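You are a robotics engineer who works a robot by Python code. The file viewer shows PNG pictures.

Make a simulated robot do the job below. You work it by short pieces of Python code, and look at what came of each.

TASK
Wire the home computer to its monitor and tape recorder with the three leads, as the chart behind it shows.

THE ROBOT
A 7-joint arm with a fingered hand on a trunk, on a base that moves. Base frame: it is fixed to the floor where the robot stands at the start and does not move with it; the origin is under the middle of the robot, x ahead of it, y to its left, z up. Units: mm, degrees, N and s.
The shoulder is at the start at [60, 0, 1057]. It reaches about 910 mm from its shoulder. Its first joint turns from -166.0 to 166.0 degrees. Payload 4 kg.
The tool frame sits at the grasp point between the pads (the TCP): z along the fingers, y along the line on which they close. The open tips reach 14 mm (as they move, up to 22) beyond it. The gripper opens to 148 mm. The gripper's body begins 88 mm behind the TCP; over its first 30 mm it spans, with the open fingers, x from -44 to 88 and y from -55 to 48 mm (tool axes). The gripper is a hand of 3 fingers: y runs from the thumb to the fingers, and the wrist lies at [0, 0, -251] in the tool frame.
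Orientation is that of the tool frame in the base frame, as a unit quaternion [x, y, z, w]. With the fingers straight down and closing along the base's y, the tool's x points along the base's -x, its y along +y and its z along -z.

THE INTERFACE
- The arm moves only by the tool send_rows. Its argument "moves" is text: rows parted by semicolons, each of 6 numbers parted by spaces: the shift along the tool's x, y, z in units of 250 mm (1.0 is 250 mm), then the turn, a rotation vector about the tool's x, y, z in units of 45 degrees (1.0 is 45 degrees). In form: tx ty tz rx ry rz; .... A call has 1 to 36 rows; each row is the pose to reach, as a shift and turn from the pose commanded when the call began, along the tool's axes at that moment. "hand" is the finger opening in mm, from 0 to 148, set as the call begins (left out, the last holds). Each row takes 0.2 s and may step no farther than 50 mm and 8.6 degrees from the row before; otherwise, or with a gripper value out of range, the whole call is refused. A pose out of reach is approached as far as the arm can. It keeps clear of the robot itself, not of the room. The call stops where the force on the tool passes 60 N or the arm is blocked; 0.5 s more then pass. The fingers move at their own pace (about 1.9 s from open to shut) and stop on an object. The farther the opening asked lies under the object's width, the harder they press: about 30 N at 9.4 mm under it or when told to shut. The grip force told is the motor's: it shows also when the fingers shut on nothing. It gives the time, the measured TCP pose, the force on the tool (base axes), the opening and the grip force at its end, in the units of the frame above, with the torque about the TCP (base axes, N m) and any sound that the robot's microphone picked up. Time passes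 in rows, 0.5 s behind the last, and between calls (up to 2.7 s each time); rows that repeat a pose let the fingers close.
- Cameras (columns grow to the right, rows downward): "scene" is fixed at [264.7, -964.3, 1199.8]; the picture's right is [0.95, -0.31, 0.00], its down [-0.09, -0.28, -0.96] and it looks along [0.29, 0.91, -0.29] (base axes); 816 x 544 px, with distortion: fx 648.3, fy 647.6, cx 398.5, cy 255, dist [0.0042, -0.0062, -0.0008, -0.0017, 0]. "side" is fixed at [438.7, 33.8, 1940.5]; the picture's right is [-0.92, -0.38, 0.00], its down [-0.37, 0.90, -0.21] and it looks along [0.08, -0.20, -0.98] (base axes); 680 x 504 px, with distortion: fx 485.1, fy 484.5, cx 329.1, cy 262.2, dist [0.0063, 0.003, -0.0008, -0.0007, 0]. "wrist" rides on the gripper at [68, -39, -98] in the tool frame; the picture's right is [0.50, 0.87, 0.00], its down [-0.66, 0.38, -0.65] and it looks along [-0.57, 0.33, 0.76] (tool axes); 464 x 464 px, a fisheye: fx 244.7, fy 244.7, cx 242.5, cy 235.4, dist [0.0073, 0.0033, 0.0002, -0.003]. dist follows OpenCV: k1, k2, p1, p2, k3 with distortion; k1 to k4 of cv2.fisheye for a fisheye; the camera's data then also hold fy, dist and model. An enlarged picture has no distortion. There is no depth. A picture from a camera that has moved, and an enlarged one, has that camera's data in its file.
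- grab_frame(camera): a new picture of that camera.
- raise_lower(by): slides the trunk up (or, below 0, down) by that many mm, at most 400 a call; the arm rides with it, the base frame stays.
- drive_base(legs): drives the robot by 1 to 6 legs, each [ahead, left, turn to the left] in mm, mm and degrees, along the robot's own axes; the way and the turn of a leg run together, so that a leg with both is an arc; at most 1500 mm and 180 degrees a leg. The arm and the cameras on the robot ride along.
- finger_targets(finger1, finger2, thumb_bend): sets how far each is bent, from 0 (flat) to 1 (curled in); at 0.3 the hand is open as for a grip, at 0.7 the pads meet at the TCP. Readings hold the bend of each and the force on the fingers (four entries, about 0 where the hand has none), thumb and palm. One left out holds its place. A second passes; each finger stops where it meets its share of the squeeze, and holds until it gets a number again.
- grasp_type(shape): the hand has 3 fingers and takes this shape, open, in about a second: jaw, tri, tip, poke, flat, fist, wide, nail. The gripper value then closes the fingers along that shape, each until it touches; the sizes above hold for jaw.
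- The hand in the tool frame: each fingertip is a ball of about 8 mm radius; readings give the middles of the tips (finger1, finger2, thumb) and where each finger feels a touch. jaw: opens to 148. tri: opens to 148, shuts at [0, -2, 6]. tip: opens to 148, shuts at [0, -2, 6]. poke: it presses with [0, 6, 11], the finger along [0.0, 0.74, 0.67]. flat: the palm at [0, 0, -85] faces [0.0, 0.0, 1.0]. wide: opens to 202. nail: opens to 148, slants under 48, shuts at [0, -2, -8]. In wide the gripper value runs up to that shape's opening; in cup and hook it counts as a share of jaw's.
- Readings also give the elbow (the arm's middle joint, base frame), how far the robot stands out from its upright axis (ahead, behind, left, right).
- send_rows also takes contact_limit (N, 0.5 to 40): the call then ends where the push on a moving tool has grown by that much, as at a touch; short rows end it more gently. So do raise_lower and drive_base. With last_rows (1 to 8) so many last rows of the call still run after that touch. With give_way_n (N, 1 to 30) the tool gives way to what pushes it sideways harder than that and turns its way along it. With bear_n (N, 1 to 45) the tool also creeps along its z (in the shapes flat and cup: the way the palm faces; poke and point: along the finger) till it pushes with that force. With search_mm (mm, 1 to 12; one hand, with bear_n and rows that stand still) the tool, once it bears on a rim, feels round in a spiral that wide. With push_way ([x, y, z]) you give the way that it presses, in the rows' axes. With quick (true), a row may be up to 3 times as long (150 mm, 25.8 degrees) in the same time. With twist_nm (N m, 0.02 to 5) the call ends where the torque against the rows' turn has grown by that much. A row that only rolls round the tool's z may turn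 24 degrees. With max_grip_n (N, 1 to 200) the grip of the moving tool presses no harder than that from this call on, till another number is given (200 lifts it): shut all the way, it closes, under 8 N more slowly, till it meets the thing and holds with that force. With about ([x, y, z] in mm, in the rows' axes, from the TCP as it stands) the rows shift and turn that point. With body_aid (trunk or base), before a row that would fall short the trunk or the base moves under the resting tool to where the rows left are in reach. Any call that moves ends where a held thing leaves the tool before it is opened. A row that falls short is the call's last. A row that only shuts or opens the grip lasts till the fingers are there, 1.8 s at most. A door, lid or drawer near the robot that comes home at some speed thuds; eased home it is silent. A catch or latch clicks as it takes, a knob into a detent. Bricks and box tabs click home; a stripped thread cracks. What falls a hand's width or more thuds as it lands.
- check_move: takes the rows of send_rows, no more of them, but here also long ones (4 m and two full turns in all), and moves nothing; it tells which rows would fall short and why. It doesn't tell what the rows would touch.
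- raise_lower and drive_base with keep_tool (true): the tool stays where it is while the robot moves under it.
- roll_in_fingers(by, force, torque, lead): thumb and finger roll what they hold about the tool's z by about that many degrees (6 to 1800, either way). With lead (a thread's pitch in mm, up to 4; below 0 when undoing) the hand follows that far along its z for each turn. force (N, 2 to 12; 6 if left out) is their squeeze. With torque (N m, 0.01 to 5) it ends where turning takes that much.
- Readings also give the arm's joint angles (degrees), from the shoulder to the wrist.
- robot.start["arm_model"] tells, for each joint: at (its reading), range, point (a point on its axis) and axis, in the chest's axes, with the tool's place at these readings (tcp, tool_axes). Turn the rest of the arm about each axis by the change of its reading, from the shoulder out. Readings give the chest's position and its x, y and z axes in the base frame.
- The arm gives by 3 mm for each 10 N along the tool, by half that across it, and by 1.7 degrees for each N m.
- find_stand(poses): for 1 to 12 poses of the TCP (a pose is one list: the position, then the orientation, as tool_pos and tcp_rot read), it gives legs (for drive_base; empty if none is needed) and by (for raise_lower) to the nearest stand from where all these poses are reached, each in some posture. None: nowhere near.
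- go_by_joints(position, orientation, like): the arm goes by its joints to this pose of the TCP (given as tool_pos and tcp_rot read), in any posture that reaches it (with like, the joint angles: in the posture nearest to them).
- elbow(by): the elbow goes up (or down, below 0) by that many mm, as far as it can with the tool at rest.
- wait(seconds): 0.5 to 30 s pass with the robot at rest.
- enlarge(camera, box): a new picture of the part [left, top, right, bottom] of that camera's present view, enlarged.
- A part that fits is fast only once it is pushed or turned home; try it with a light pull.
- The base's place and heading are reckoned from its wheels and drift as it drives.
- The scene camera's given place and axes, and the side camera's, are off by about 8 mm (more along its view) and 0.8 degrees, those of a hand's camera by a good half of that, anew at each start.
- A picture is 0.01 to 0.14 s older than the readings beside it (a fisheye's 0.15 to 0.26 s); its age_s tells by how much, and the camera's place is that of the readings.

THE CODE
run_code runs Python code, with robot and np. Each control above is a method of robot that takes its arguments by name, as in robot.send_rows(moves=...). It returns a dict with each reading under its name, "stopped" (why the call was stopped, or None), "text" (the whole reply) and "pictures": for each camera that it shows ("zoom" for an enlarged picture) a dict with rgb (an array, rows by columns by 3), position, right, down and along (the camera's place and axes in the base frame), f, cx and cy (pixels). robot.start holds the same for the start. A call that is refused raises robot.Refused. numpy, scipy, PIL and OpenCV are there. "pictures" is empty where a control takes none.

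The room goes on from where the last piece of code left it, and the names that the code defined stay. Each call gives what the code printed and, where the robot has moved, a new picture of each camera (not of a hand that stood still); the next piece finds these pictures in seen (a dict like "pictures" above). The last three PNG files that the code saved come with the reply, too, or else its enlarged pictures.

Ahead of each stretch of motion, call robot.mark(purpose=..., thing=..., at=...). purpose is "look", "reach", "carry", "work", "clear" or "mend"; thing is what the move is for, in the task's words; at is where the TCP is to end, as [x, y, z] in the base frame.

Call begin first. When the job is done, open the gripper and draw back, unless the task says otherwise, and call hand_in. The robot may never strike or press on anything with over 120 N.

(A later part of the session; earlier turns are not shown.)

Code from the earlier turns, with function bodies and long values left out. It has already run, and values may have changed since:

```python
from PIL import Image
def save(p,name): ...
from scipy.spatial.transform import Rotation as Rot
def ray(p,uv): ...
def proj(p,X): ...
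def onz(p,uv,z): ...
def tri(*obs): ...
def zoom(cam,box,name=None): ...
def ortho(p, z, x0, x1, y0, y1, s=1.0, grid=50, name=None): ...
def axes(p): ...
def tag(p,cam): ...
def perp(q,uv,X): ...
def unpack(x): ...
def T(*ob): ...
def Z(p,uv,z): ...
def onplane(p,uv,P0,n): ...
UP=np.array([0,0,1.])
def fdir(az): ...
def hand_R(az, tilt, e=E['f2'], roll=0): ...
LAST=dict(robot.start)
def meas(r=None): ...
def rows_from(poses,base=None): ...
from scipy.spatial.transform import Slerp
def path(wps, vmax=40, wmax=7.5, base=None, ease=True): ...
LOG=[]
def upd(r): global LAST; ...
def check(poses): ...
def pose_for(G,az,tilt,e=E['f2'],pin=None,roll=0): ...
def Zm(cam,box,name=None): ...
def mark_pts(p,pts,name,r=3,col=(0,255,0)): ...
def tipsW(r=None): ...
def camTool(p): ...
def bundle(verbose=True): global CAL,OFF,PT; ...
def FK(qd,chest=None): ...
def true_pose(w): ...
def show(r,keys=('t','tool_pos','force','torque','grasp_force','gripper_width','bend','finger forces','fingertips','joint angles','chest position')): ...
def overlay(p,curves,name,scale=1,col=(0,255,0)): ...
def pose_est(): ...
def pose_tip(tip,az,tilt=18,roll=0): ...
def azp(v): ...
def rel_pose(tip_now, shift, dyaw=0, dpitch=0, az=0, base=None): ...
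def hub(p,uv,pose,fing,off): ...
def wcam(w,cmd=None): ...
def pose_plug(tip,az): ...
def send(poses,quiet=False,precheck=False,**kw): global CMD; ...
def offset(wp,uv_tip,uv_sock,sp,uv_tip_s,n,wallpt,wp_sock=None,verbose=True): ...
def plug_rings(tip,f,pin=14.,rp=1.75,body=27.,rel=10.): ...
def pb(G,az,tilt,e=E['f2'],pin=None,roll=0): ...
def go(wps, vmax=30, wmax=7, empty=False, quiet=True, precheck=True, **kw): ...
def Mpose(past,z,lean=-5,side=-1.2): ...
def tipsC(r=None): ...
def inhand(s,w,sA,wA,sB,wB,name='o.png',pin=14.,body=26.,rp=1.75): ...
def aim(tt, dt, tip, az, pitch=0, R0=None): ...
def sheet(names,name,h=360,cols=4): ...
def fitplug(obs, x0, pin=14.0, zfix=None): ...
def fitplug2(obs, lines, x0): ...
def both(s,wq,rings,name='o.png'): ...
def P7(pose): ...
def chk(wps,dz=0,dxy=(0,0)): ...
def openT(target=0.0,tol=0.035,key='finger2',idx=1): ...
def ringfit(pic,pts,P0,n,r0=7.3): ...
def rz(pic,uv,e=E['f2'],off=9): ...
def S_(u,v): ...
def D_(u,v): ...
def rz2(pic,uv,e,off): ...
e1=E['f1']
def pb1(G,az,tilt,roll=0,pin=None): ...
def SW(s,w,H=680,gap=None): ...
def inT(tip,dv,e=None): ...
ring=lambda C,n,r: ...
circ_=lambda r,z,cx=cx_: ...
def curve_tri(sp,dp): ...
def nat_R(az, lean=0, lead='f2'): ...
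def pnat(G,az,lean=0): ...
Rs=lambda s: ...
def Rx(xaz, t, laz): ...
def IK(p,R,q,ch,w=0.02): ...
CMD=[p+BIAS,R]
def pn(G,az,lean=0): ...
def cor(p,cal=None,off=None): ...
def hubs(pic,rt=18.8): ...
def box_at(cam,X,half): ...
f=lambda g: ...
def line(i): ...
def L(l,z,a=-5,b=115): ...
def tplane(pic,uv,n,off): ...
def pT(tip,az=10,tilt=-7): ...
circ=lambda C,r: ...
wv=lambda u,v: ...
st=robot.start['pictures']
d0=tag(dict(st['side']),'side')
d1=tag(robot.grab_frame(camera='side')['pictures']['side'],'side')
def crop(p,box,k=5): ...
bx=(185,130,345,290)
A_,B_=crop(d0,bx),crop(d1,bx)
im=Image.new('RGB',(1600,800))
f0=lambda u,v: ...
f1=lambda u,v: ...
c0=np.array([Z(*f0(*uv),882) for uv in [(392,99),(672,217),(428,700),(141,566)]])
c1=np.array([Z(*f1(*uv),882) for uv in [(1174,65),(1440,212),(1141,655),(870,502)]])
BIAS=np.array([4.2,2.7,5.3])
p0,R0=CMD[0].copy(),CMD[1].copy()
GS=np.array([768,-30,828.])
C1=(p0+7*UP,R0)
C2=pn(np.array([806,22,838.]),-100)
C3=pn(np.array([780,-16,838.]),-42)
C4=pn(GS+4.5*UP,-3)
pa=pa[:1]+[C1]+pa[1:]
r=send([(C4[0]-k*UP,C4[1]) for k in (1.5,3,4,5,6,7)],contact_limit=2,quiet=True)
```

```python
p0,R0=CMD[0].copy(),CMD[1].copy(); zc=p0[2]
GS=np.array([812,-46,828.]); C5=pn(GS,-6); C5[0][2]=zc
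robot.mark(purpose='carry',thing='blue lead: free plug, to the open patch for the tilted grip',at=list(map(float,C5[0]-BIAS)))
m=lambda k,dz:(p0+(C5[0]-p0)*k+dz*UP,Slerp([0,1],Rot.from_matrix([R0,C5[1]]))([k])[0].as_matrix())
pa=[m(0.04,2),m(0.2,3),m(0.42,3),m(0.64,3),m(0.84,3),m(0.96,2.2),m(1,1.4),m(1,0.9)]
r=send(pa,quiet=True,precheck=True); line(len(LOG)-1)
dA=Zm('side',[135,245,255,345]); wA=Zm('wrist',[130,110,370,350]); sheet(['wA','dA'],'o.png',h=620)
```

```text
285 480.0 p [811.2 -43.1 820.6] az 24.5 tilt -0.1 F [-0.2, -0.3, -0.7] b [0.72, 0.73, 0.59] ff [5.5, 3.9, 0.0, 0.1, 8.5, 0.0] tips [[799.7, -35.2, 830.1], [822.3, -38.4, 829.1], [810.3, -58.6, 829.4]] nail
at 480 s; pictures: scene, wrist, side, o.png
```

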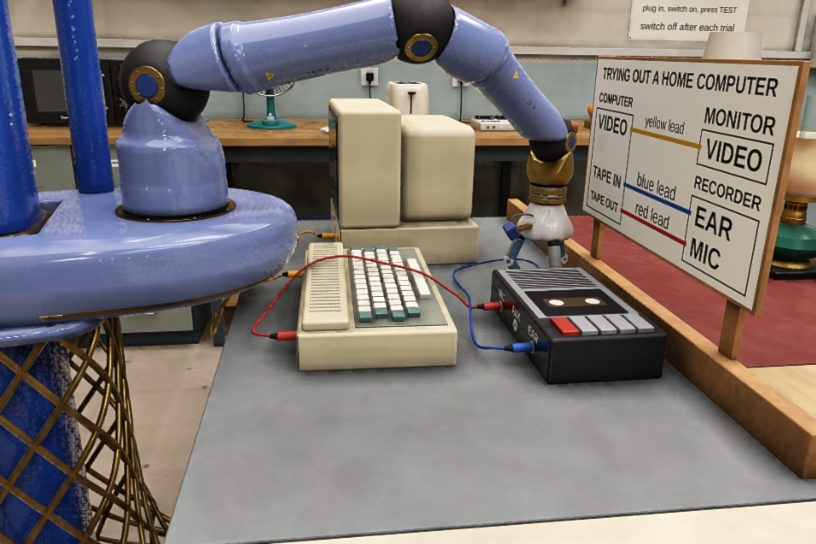

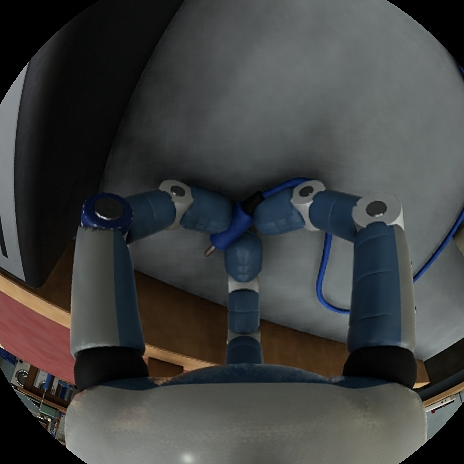

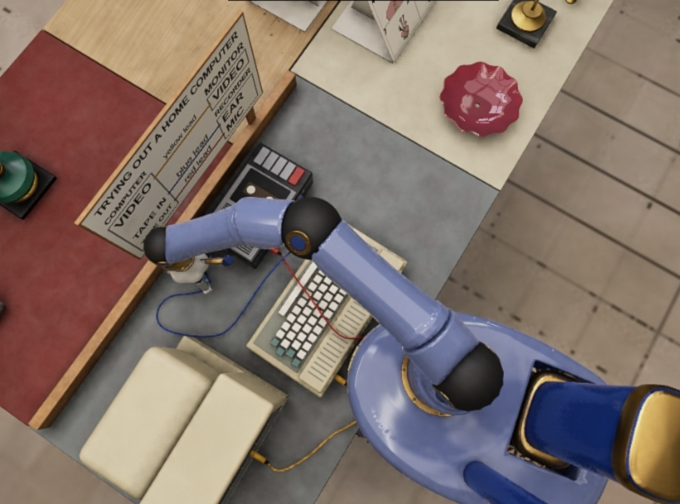

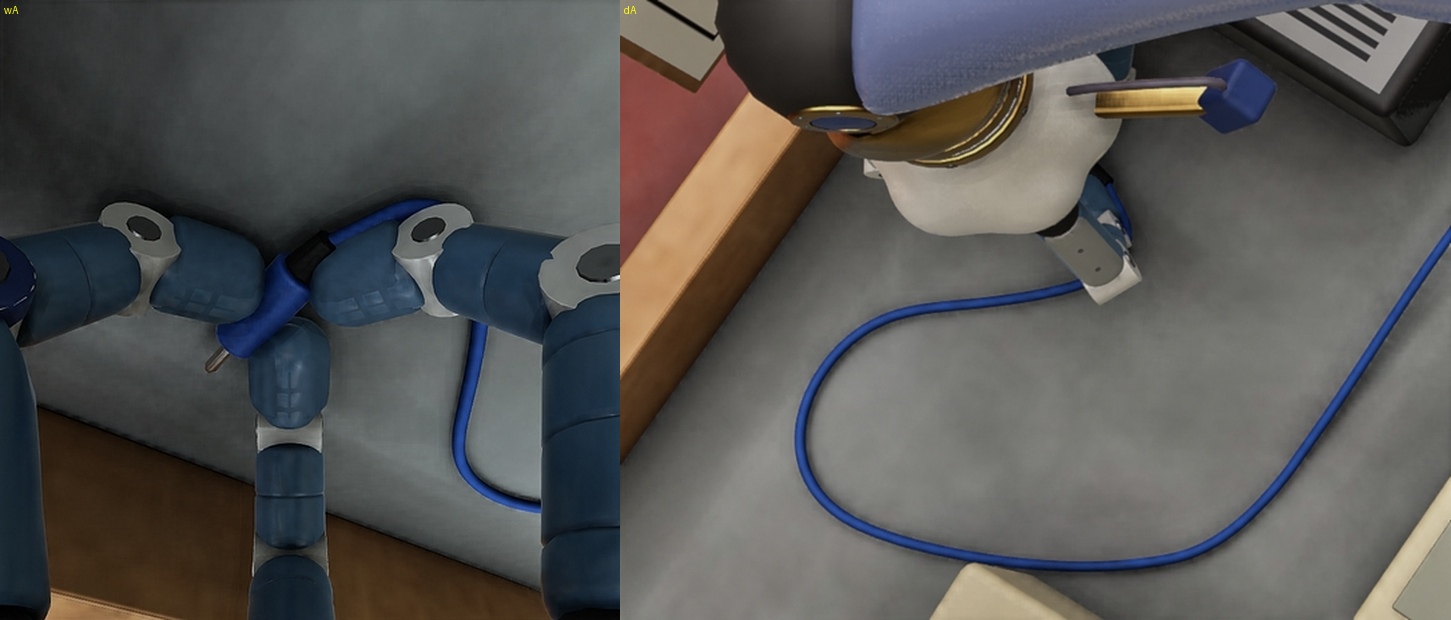

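```python
p0,R0=CMD[0].copy(),CMD[1].copy()
C6=pn(np.array([811,-45,828.]),8); C6[0][2]=zc+0.1
robot.mark(purpose='carry',thing='blue lead: set the free plug down for the tilted grip',at=list(map(float,C6[0]-BIAS)))
r=send(path([C6],vmax=10,wmax=5,ease=False),quiet=True); line(len(LOG)-1)
robot.mark(purpose='clear',thing='blue lead: free plug',at=list(map(float,C6[0]-BIAS+16*UP)))
r=send([(C6[0]+k*UP,C6[1]) for k in (0.3,0.6,1.0,4,10,15,16)],hand=23,quiet=True); line(len(LOG)-1)
dA=Zm('side',[135,245,255,345]); wA=Zm('wrist',[130,110,370,350]); sheet(['wA','dA'],'o.png',h=620)
```

```text
286 481.5 p [807.8 -41.9 820.2] az 38.4 tilt -0.1 F [-0.3, 0.5, 1.6] b [0.72, 0.73, 0.59] ff [5.6, 3.9, 0.1, 0.0, 8.4, 0.0] tips [[794.8, -36.9, 829.7], [817.5, -34.7, 828.7], [810.7, -57.1, 829.0]] nail  
287 483.8 p [809.8 -42.9 834.2] az 38.3 tilt 0.0 F [0.6, -0.6, -0.1] b [0.7, 0.7, 0.57] ff [0.0, 0.0, 0.0, 0.0, 0.1, 0.0] tips [[791.6, -35.7, 841.7], [824.3, -31.0, 842.8], [812.6, -63.2, 842.5]] nail
at 484 s; pictures: scene, wrist, side, o.png
```

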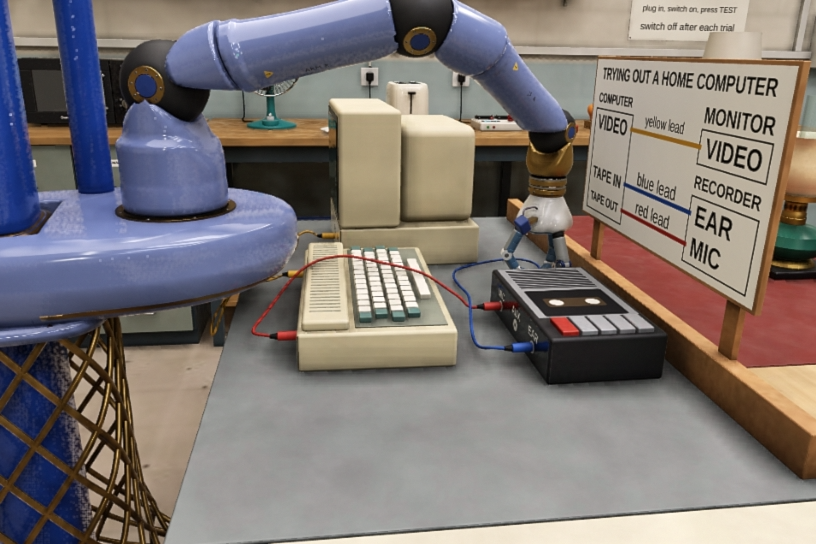

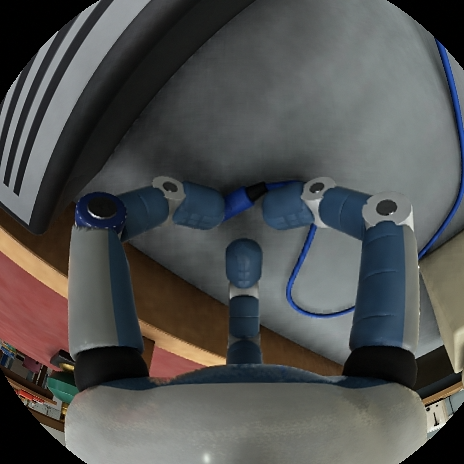

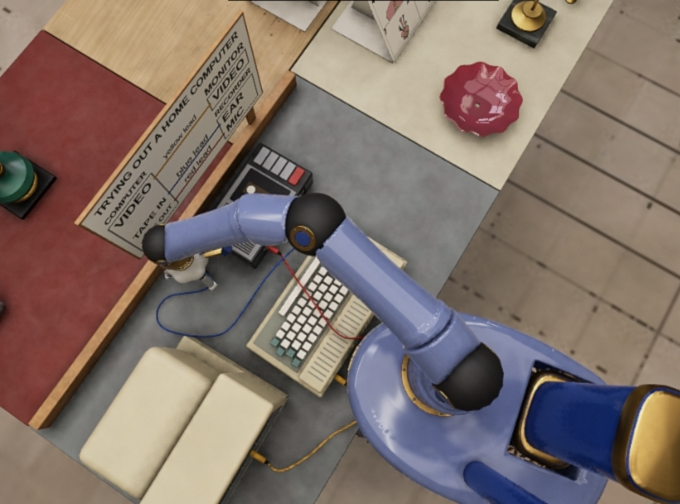

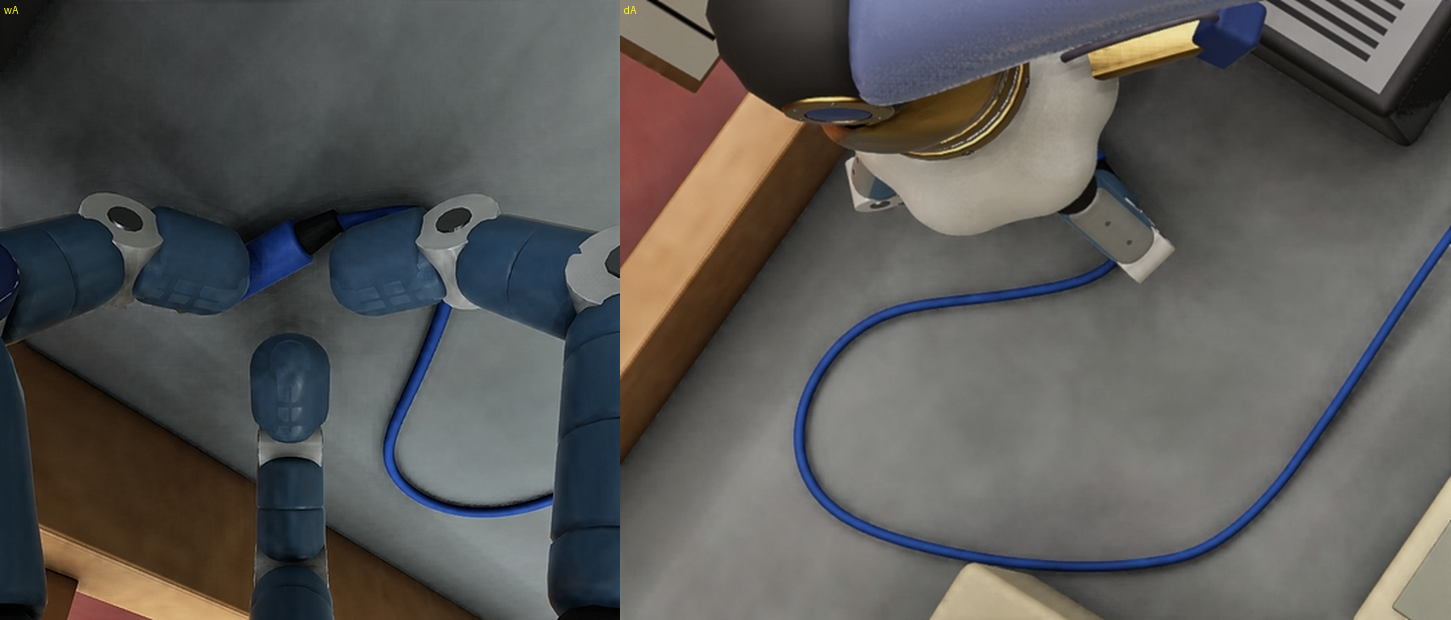

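```python
a=lambda u,v:(wA,((u+.5)*wA['rgb'].shape[0]/620-.5,(v+.5)*wA['rgb'].shape[0]/620-.5))
r_=Z(*a(336,219),826); s_=Z(*a(300,239),826); b_=Z(*a(247,270),826); print(r_,s_,b_,azp(b_-r_),CMD[0]-meas()[0])
fA=(b_-r_)/np.linalg.norm(b_-r_); hA=azp(fA)[0]
PO1=np.array([-8.4,-4.9,-8.])
GA=r_+3.0*fA; GA[2]=829.6
BIAS=np.array([3.5,2.7,5.6])
def posO(G,xaz,t,laz): R=Rx(xaz,t,laz); return np.array(G)-R@PO1+BIAS,R
print(np.abs(Rx(hA+30,33,hA)-hand_R(hA,33,e1)).max())
p0,R0=CMD[0].copy(),CMD[1].copy(); G0=p0-BIAS+R0@PO1; x0=azp(R0[:,0])[0]%360
wps=[]
for s_,zz in [(0.12,9),(0.3,15),(0.5,17),(0.7,15),(0.88,9),(1,3)]:
    G=G0+(GA+12*UP-G0)*s_+zz*UP
    wps.append(posO(G,x0+(hA+30-x0)*s_,33*s_**1.3,hA))
pa=path(wps,vmax=20,wmax=8.2); print(len(pa),robot.check_move(moves=rows_from(pa))['text'][:300])
```

```text
[789. -45. 826.] [798.2 -48.2 826. ] [813.2 -52.9 826. ] (np.float64(-18.08), np.float64(0.0)) [4.82 4.76 6.6 ]
3.5975785683817207e-09
24 every row is in reach
fingertips at the last pose, as now bent (base frame): [[812.0, -55.0, 860.0], [785.0, -62.0, 846.0], [795.0, -31.0, 845.0]]
at 484 s; pictures: scene, wrist, side
```

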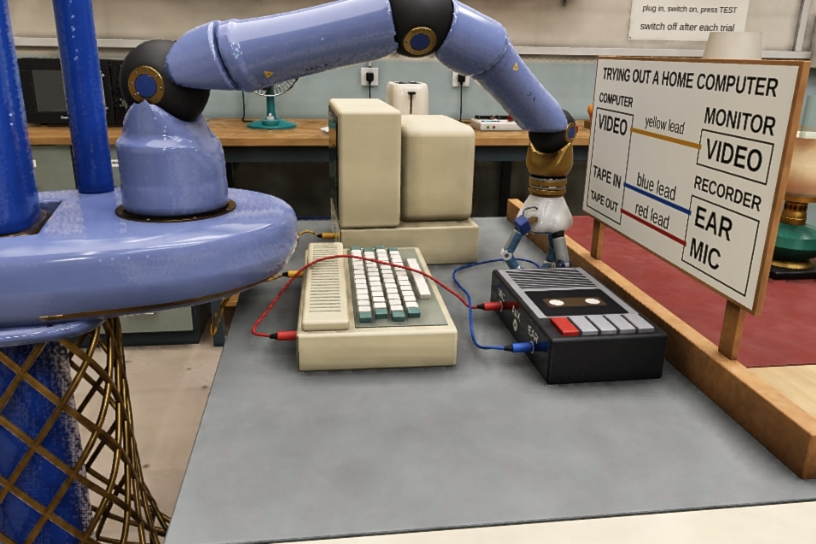

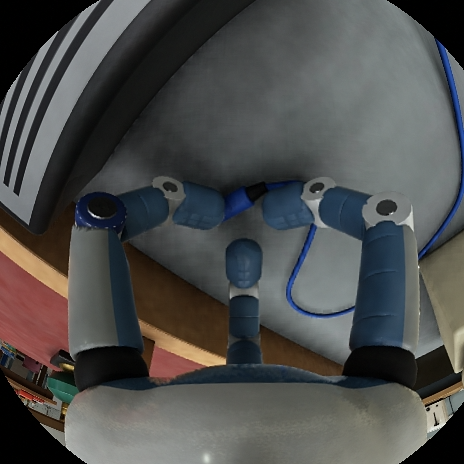

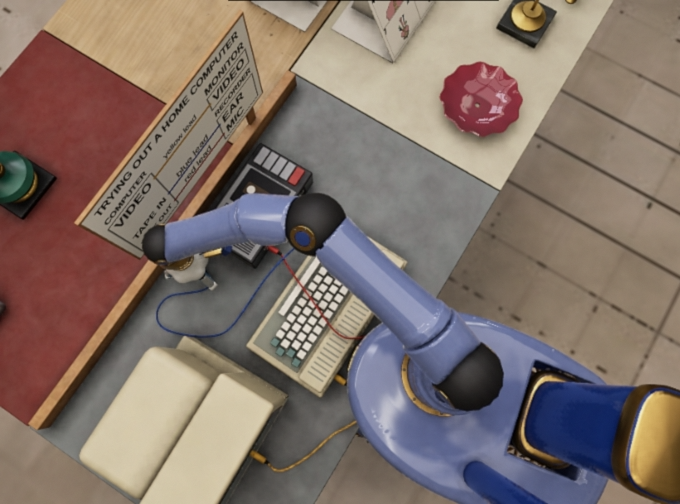

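```python
robot.mark(purpose='reach',thing='blue lead: free plug (tilted grip behind its body)',at=list(map(float,wps[-1][0]-BIAS)))
r=send(pa,hand=22,quiet=True) if False else send(pa,quiet=True); line(len(LOG)-1); show(r); print(CMD[0]-meas()[0])
dA=Zm('side',[150,240,230,310]); wA=Zm('wrist',[160,140,340,320]); sheet(['wA','dA'],'o.png',h=680)
```

```text
288 489.0 p [802.2 -51.  842.6] az -134.0 tilt -15.8 F [0.0, 0.0, -0.2] b [0.7, 0.7, 0.57] ff [0.1, 0.1, 0.0, 0.0, 0.0, 0.1] tips [[813.9, -54.7, 859.6], [785.4, -62.8, 844.8], [795.3, -30.0, 844.0]] nail  
t 489.0 | tool_pos [802.2, -51.0, 842.6] | force [0.0, 0.0, -0.2] | torque [0.03, 0.01, 0.0] | grasp_force 0.1 | gripper_width 22.3 | bend [0.7, 0.7, 0.57] | finger forces [0.1, 0.1, 0.0, 0.0, 0.0, 0.1] | fingertips [[17.0, 9.7, -7.5], [-16.1, 9.7, -8.6], [0.1, -20.5, -8.3]] | joint angles [-18.5, 53.1, -20.1, 107.6, -4.6, -8.7, 93.7] | chest position [176.0, -30.9, 1155.2]
[5.03 3.84 6.19]
at 489 s; pictures: scene, wrist, side, o.png
```

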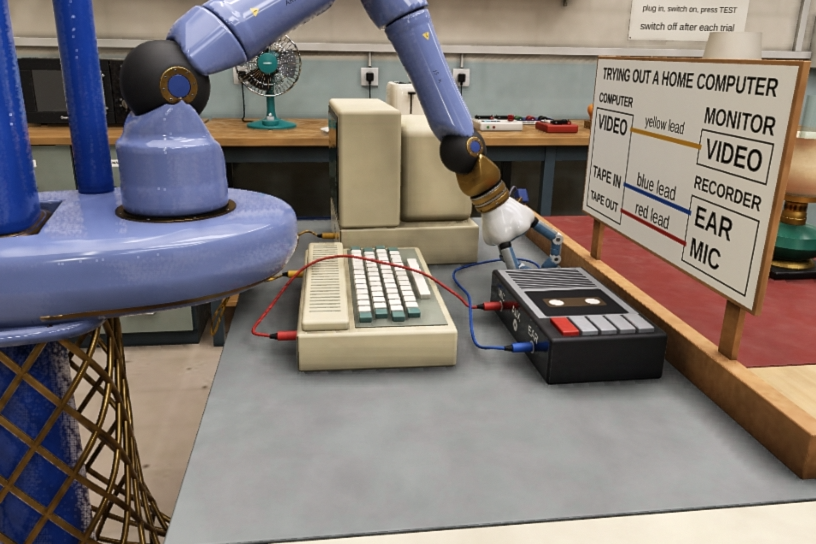

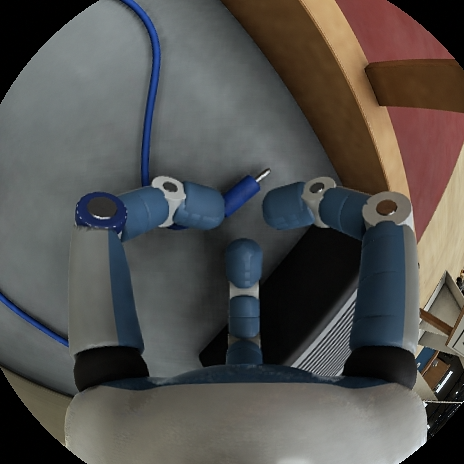

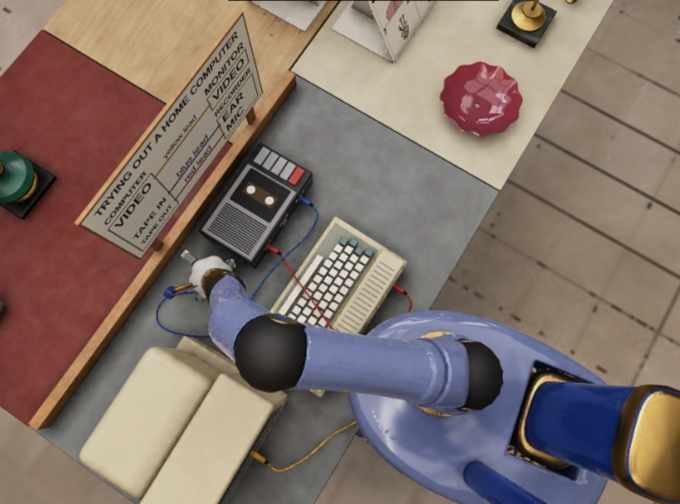

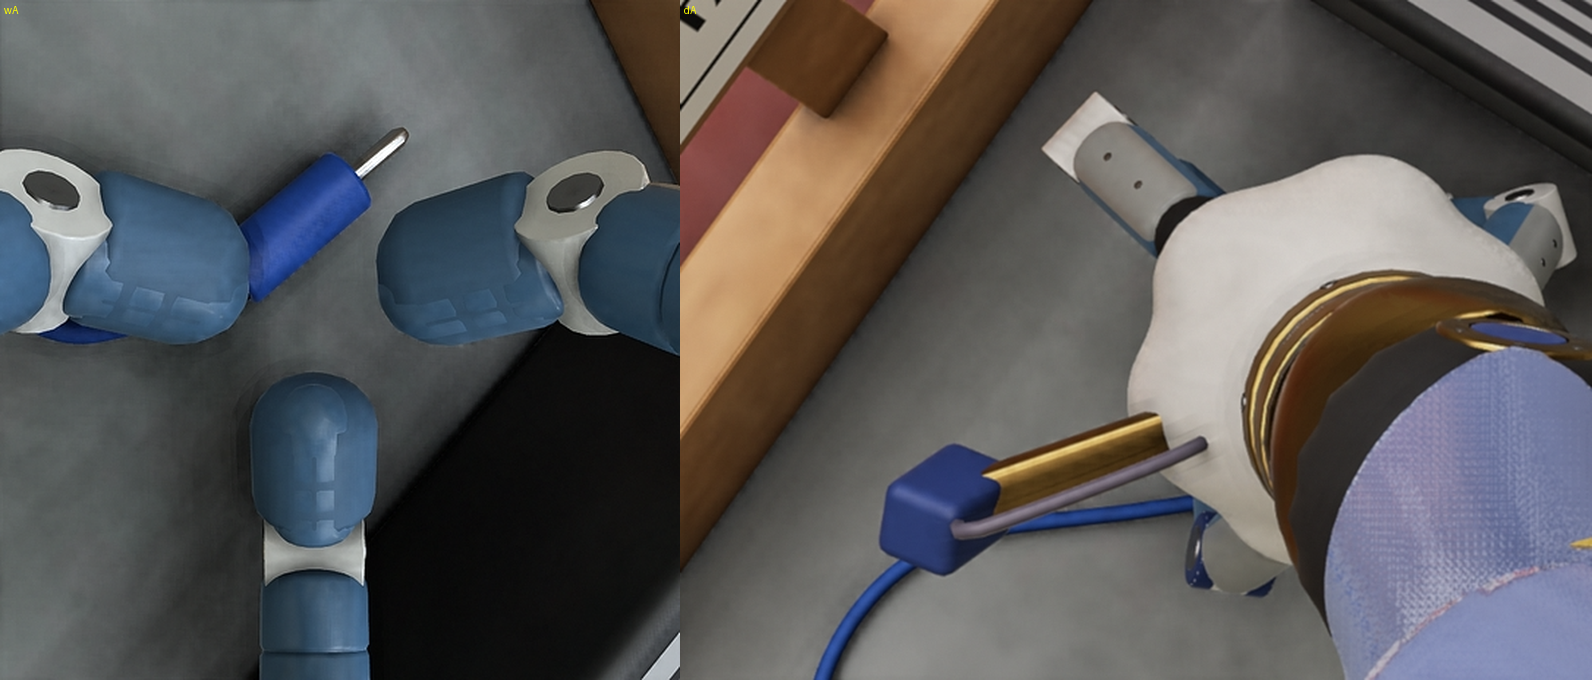

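```python
a=lambda u,v:(wA,((u+.5)*wA['rgb'].shape[0]/680-.5,(v+.5)*wA['rgb'].shape[0]/680-.5))
off=CMD[0]-meas()[0]; zt=826-(off[2]-5.6)
t_=Z(*a(407,130),zt); f_=Z(*a(348,179),zt); s_=Z(*a(247,266),zt); print(t_,f_,s_,azp(t_-s_),np.linalg.norm(t_-f_),np.linalg.norm(t_-s_))
fA=(t_-s_)/np.linalg.norm(t_-s_); hA=azp(fA)[0]
overlay(wA,plug_rings(t_,fA),'o2.png',scale=1.5)
BIAS=np.array([off[0],off[1],5.6])
ft=np.array(LAST['fingertips']); print((ft[1]+ft[2])/2)
GA=t_-(14+33.5)*fA; GA[2]=829.6; print(GA,hA)
print('cord',[Z(*a(*uv),822) for uv in [(125,334),(80,336),(45,330)]], Z(wA,proj(cor(wA),[GA])[0],829.6))
```

```text
[837.3 -58.5 825.4] [824.5 -53.7 825.4] [802.9 -46.3 825.4] (np.float64(-19.53), np.float64(0.0)) 13.670405992508005 36.49931506206656
[-8.   -5.4  -8.45]
[792.53 -42.62 829.6 ] -19.53
cord [array([783.1, -35.9, 822. ]), array([779.5, -29.7, 822. ]), array([777.8, -24.4, 822. ])] [792.5 -42.6 829.6]
at 489 s; pictures: o2.png
```

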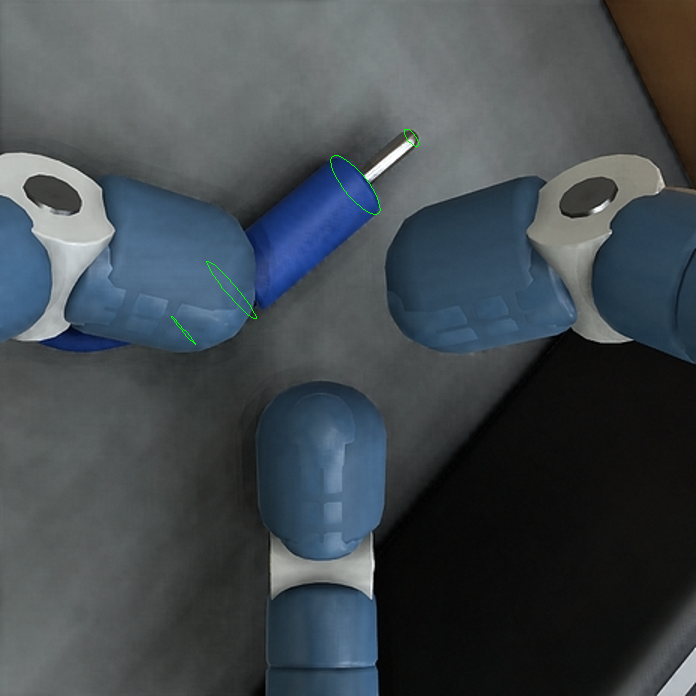

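```python
PO1=np.array([-8.2,-5.1,-8.3])
D1=posO(GA+8*UP,hA+30,33,hA); D2=posO(GA+2.5*UP,hA+30,33,hA)
robot.mark(purpose='reach',thing='blue lead: free plug (tilted grip behind its body)',at=list(map(float,D2[0]-BIAS-2.5*UP)))
ps=path([D1,D2],vmax=4,wmax=3,ease=False)+[(D2[0]-k*UP,D2[1]) for k in (1.2,2.2,3.2,4.2,5.2)]
r=send(ps,contact_limit=2,quiet=True); line(len(LOG)-1); print(CMD[0]-meas()[0], 'pinch',CMD[0]-BIAS+CMD[1]@PO1)
wA=Zm('wrist',[160,140,340,320]); overlay(wA,plug_rings(t_,fA),'o.png',scale=1.5)
```

```text
t 490.8 | tool_pos [803.8, -46.9, 829.6] | force [0.6, -0.1, 1.3] | torque [0.0, 0.0, 0.05] | grasp_force 0.0 | gripper_width 22.3 | bend [0.7, 0.7, 0.57] | finger forces [0.0, 0.0, 0.1, 0.1, 0.0, 0.0] | fingertips [[17.0, 9.7, -7.5], [-16.1, 9.7, -8.6], [-0.7, -19.1, -8.0]] | joint angles [-20.1, 55.6, -21.1, 106.1, -3.2, -8.6, 95.4] | chest position [175.6, -31.1, 1156.7]
    stopped in row 7: the force on the tool changed by as much as was asked; the commanded pose now lies on the row's line, as far along as the tool got
289 490.8 p [803.8 -46.9 829.6] az -135.1 tilt -15.7 F [0.6, -0.1, 1.3] b [0.7, 0.7, 0.57] ff [0.0, 0.0, 0.1, 0.1, 0.0, 0.0] tips [[815.5, -50.8, 846.6], [786.7, -58.4, 831.9], [797.0, -27.4, 830.7]] nail stopped in row 7: the force on 
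[5.55 3.61 5.6 ] pinch [792.53 -42.62 831.3 ]
at 491 s; pictures: scene, wrist, side, o.png
```

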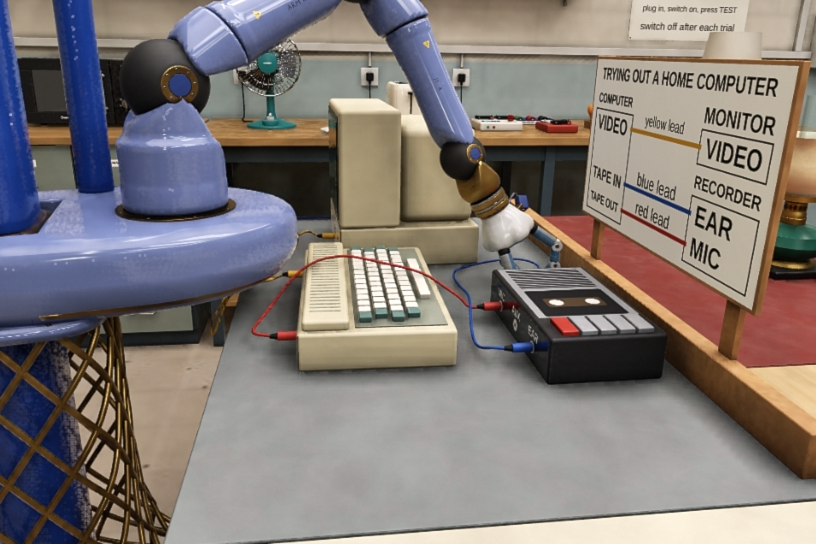

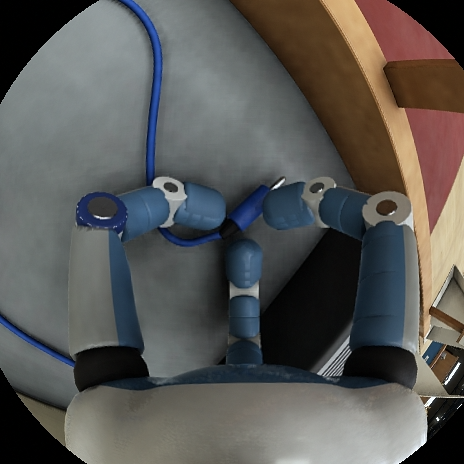

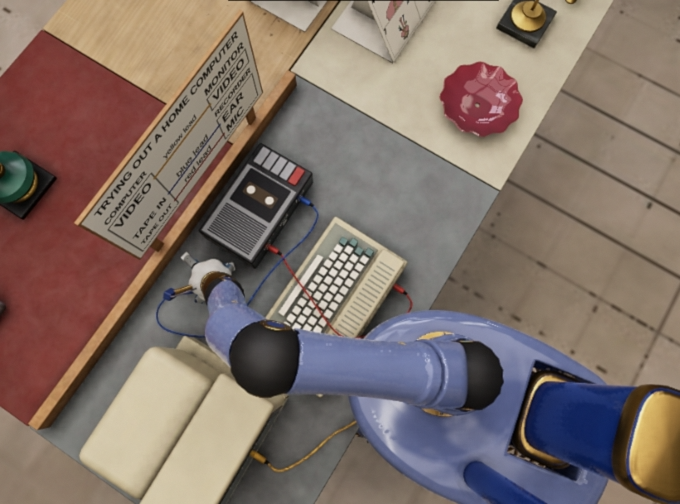

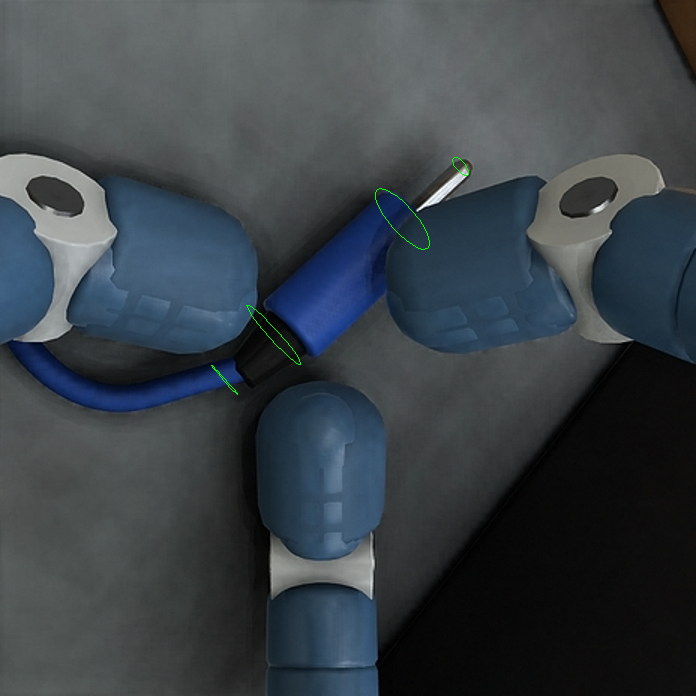

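```python
p0,R0=CMD[0].copy(),CMD[1].copy(); p0=p0+0.6*fA
robot.mark(purpose='reach',thing='blue lead: free plug (tilted grip behind its body)',at=list(map(float,p0-BIAS-3.6*UP)))
r=send([(p0-k*UP,R0) for k in (1.3,1.9,2.4,2.9,3.3,3.6,3.6,3.6)],hand=0,max_grip_n=8,quiet=True); line(len(LOG)-1); show(r)
wA=Zm('wrist',[160,140,340,320]); overlay(wA,plug_rings(t_,fA),'o.png',scale=1.5)
```

```text
290 492.9 p [804.2 -50.1 828.5] az -135.1 tilt -15.7 F [0.4, -0.4, 1.5] b [0.76, 0.73, 0.62] ff [0.1, 6.1, 0.0, 0.1, 5.7, 0.0] tips [[803.9, -50.1, 840.5], [793.6, -57.7, 832.6], [799.5, -38.7, 832.2]] nail  
t 492.9 | tool_pos [804.2, -50.1, 828.5] | force [0.4, -0.4, 1.5] | torque [0.01, -0.01, 0.03] | grasp_force 5.6 | gripper_width 5.7 | bend [0.76, 0.73, 0.62] | finger forces [0.1, 6.1, 0.0, 0.1, 5.7, 0.0] | fingertips [[5.4, 3.3, -10.2], [-8.9, 7.2, -7.5], [0.4, -10.4, -7.6]] | joint angles [-20.0, 56.1, -21.1, 105.8, -3.1, -8.8, 95.4] | chest position [175.6, -31.3, 1156.7]
    mean force: [0.09, -0.14, 1.18]
    touch: [-, [-7.1, 1.2, -1.2], [-3.9, -5.4, -1.6]]
at 493 s; pictures: scene, wrist, side, o.png
```

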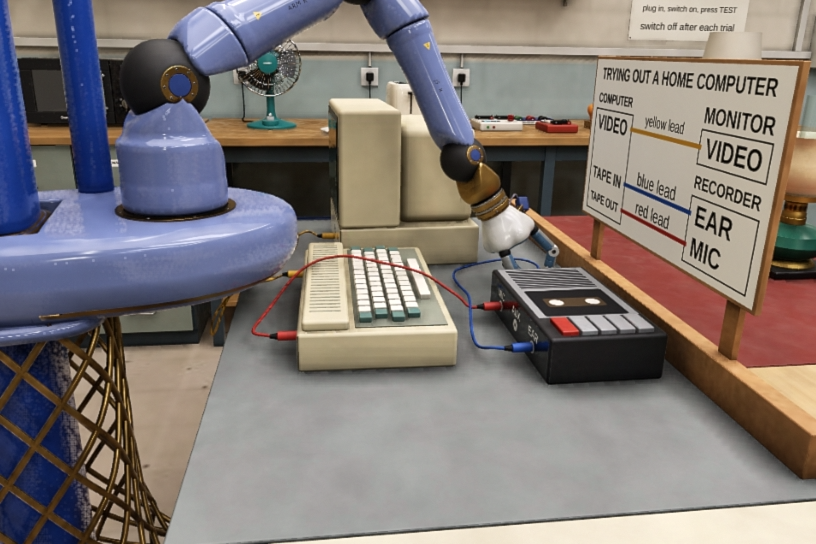

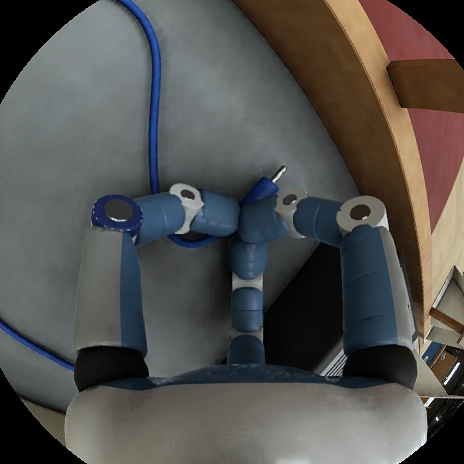

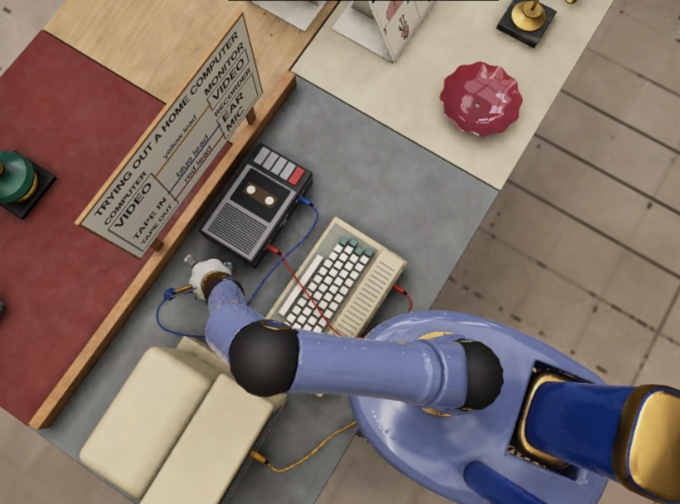

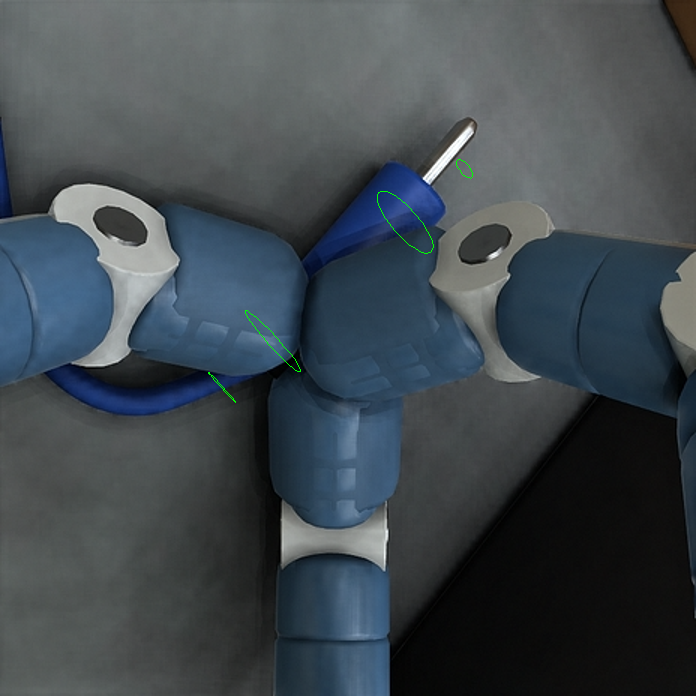

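```python
for i in (206,207,208,209,211,212,213,289,290):
    l=LOG[i]; p,R=meas(l); tc=[x for x in l['text'].split('\n') if x.startswith('touch') or x.startswith('mean')]
    print(i,p,l['fingertips'],tc,'tips z',np.round(tipsW(l)[:,2],1))
p,R=meas(); print(np.array([[-7.1, 1.2, -1.2], [-3.9, -5.4, -1.6]])@R.T+p, CMD[0]-p)
```

```text
206 [ 604.2 -417.2  828.1] [[17.0, 9.1, -7.6], [-16.7, 8.7, -7.5], [1.0, -18.8, -8.1]] ['touch: [-, -, [-3.9, -41.5, -6.4]]'] tips z [844.9 829.  830.3]
207 [ 602.2 -416.5  825.1] [[8.3, 5.1, -10.6], [-8.3, 6.5, -8.0], [-0.8, -12.5, -8.8]] ['mean force: [0.08, -0.26, 2.44]', 'touch: [[3.6, 1.6, -4.0], [-5.9, 0.2, -0.7], [-3.1, -7.6, -2.5]]'] tips z [839.3 829.7 828.7]
208 [ 602.6 -416.6  854.8] [[4.8, 2.9, -10.5], [-8.6, 6.1, -7.1], [-0.6, -11.1, -7.4]] ['touch: [-, [-4.5, 0.8, -2.8], [-2.3, -6.4, -2.7]]'] tips z [866.4 857.2 856.3]
209 [462.3 281.5 850. ] [[4.8, 2.9, -10.5], [-8.6, 6.1, -7.1], [-0.7, -9.8, -8.2]] ['touch: [-, [-3.7, 0.3, -2.4], [-1.1, -5.0, -3.0]]'] tips z [861.6 852.5 852.6]
211 [488.9 277.5 843.5] [[4.8, 2.9, -10.5], [-8.6, 6.1, -7.1], [-0.7, -9.8, -8.2]] ['touch: [[0.7, 1.1, -5.4], [-4.1, 2.2, -3.5], [-1.9, -4.4, -3.0]]'] tips z [855.2 846.2 846.3]
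212 [494.3 279.1 845.3] [[5.2, 1.6, -11.6], [-7.2, 5.6, -6.7], [-0.7, -9.8, -8.2]] ['touch: [-, [-6.1, 1.7, -2.0], [-0.5, -5.5, -2.9]]'] tips z [857.6 848.3 848.1]
213 [496.3 277.7 845.7] [[4.4, 3.0, -11.5], [-8.5, 5.3, -7.2], [0.0, -10.6, -8.2]] ['touch: [[-0.9, -0.5, -4.9], [-5.6, 1.5, -2.0], [-0.3, -5.8, -1.7]]'] tips z [858.  848.3 848.7]
289 [803.8 -46.9 829.6] [[17.0, 9.7, -7.5], [-16.1, 9.7, -8.6], [-0.7, -19.1, -8.0]] [] tips z [846.6 831.9 830.7]
290 [804.2 -50.1 828.5] [[5.4, 3.3, -10.2], [-8.9, 7.2, -7.5], [0.4, -10.4, -7.6]] ['mean force: [0.09, -0.14, 1.18]', 'touch: [-, [-7.1, 1.2, -1.2], [-3.9, -5.4, -1.6]]'] tips z [840.5 832.6 832.2]
[[797.68 -52.69 826.49]
 [799.47 -45.56 826.52]] [5.71 6.61 3.1 ]
at 493 s; pictures: none, as the robot has not moved
```

```python
BIAS=np.array([5.0,4.3,5.3]); PC1=np.array([-4.3,-1.7,-7.6])
def posC(G,az,t,roll=0): R=hand_R(az,t,e1,roll); return np.array(G,float)-R@PC1+BIAS,R
Gc=CMD[0]-BIAS+CMD[1]@PC1; print(Gc)
ps=[posC(Gc+z*UP-b_*fA,hA,t) for z,b_,t in [(2,0,33),(5,0,33.5),(10,0,34.5),(18,1,35.5),(28,3,36.5),(40,6,37.5),(54,10,38.2),(68,15,38.5),(78,19,38.5),(82,21,38.5)]]
robot.mark(purpose='carry',thing='blue lead plug to computer TAPE IN',at=list(map(float,ps[-1][0]-BIAS)))
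r=send(ps,quiet=True); line(len(LOG)-1); show(r)
wA=Zm('wrist',[190,130,340,280]); sA=Zm('scene',box_at('scene',meas()[0],40)); sheet(['sA','wA'],'o.png',h=680)
```

```text
[797.17 -45.77 830.18]
291 495.3 p [783.7 -40.5 909. ] az -133.9 tilt -18.0 F [1.1, 0.3, 0.1] b [0.76, 0.73, 0.62] ff [2.8, 4.8, 0.0, 0.1, 4.3, 0.0] tips [[782.4, -40.2, 920.9], [772.8, -46.9, 912.4], [778.4, -28.6, 912.3]] nail  
t 495.3 | tool_pos [783.7, -40.5, 909.0] | force [1.1, 0.3, 0.1] | torque [0.02, -0.05, -0.01] | grasp_force 6.1 | gripper_width 4.2 | bend [0.76, 0.73, 0.62] | finger forces [2.8, 4.8, 0.0, 0.1, 4.3, 0.0] | fingertips [[5.4, 3.3, -10.2], [-8.5, 6.3, -7.7], [0.4, -10.7, -8.2]] | joint angles [-30.1, 44.5, -29.5, 117.1, 1.3, -10.8, 92.9] | chest position [175.6, -31.2, 1156.7]
    touch: [[-0.3, -0.3, -5.3], [-5.8, 0.9, -2.2], [-2.7, -5.5, -2.9]]
at 495 s; pictures: scene, wrist, side, o.png
```

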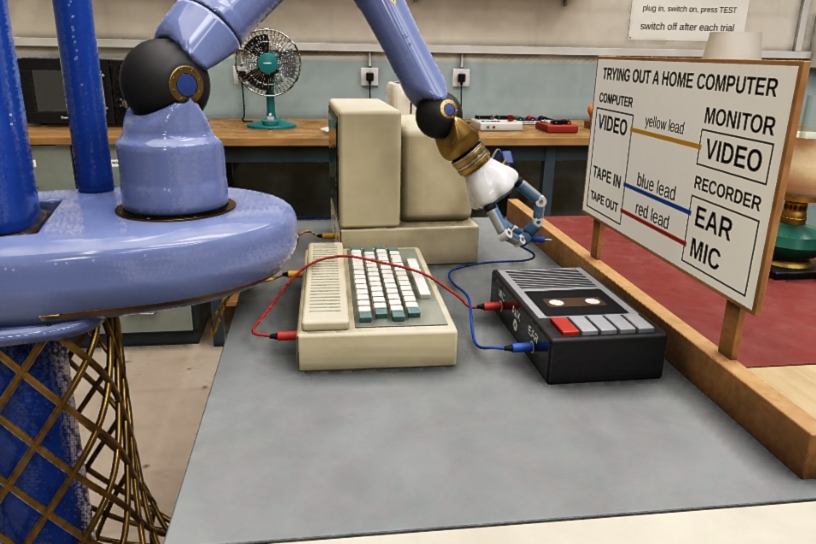

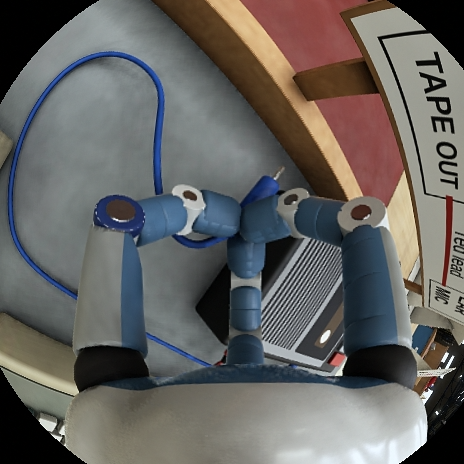

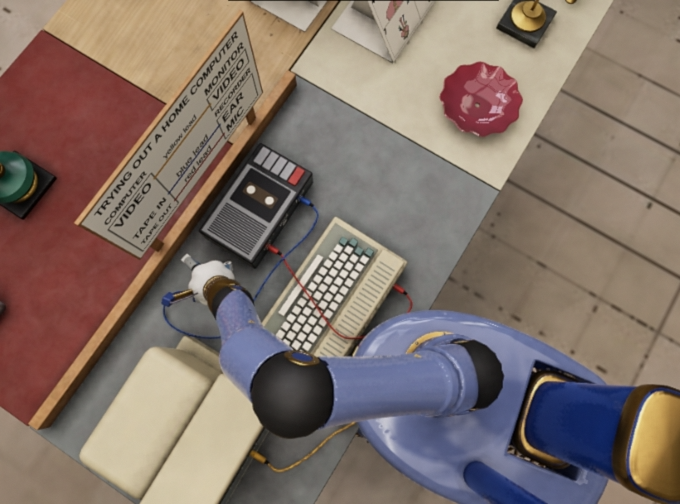

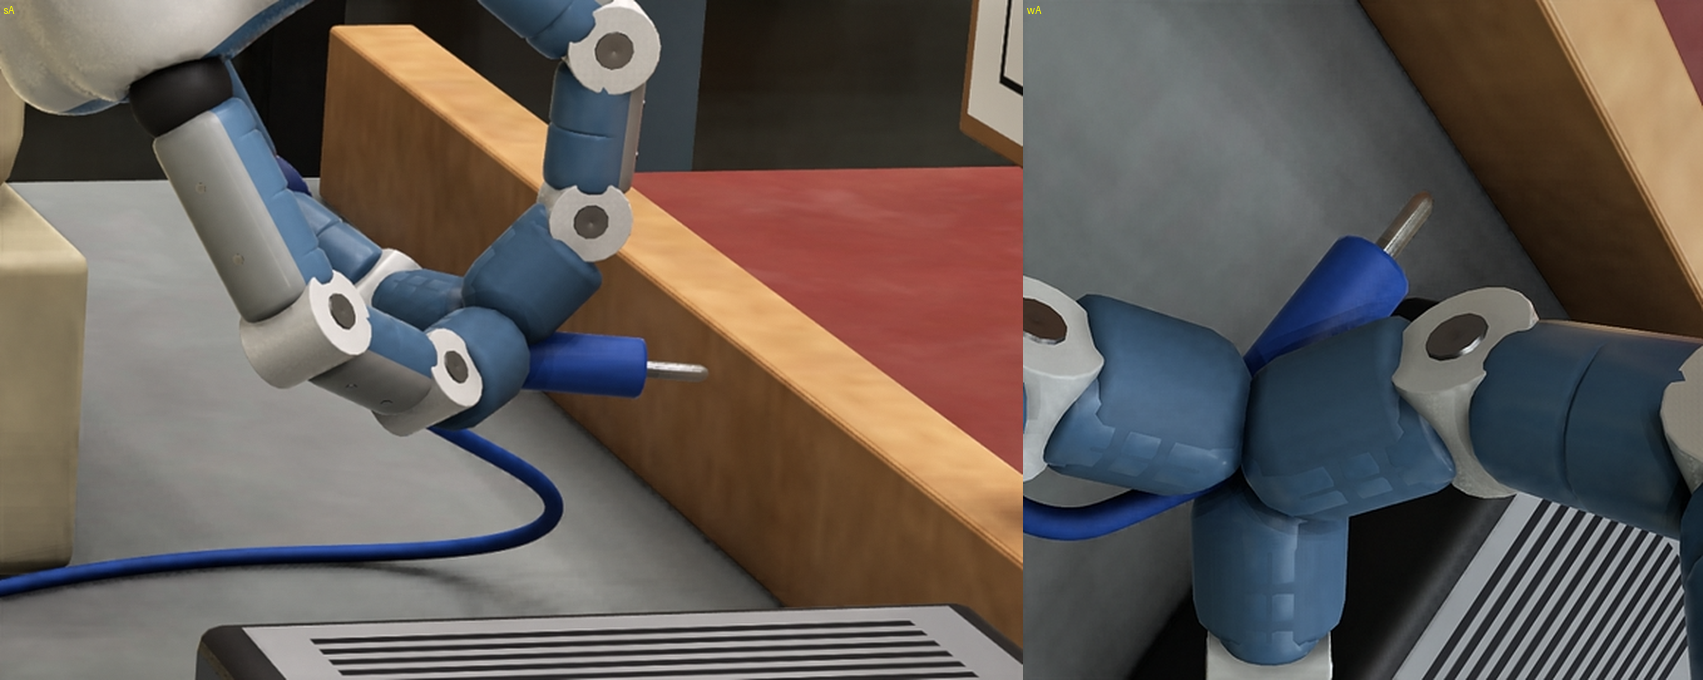

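```python
a,b=SW(sA,wA)
tip,dv,res=fitplug2([(*a(708,374),0),(*b(1430,194),0),(*a(643,368),14),(*b(1376,266),14)],[(*a(545,360),1),(*b(1320,325),1)],[820,-55,905,-15,0])
print(tip,azp(dv),res); tt,dt=inT(tip,dv,e1)
both(sA,wA,plug_rings(tip,dv,body=25),'o2.png')
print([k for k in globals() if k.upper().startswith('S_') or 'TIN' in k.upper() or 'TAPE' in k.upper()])
print(LAST['stands out'])
```

```text
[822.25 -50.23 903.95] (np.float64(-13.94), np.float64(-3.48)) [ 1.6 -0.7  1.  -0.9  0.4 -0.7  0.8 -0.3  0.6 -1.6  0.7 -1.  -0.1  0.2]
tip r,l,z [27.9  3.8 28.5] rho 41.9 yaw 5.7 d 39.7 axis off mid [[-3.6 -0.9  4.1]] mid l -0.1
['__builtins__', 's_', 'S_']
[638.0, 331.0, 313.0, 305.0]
at 495 s; pictures: o2.png
```

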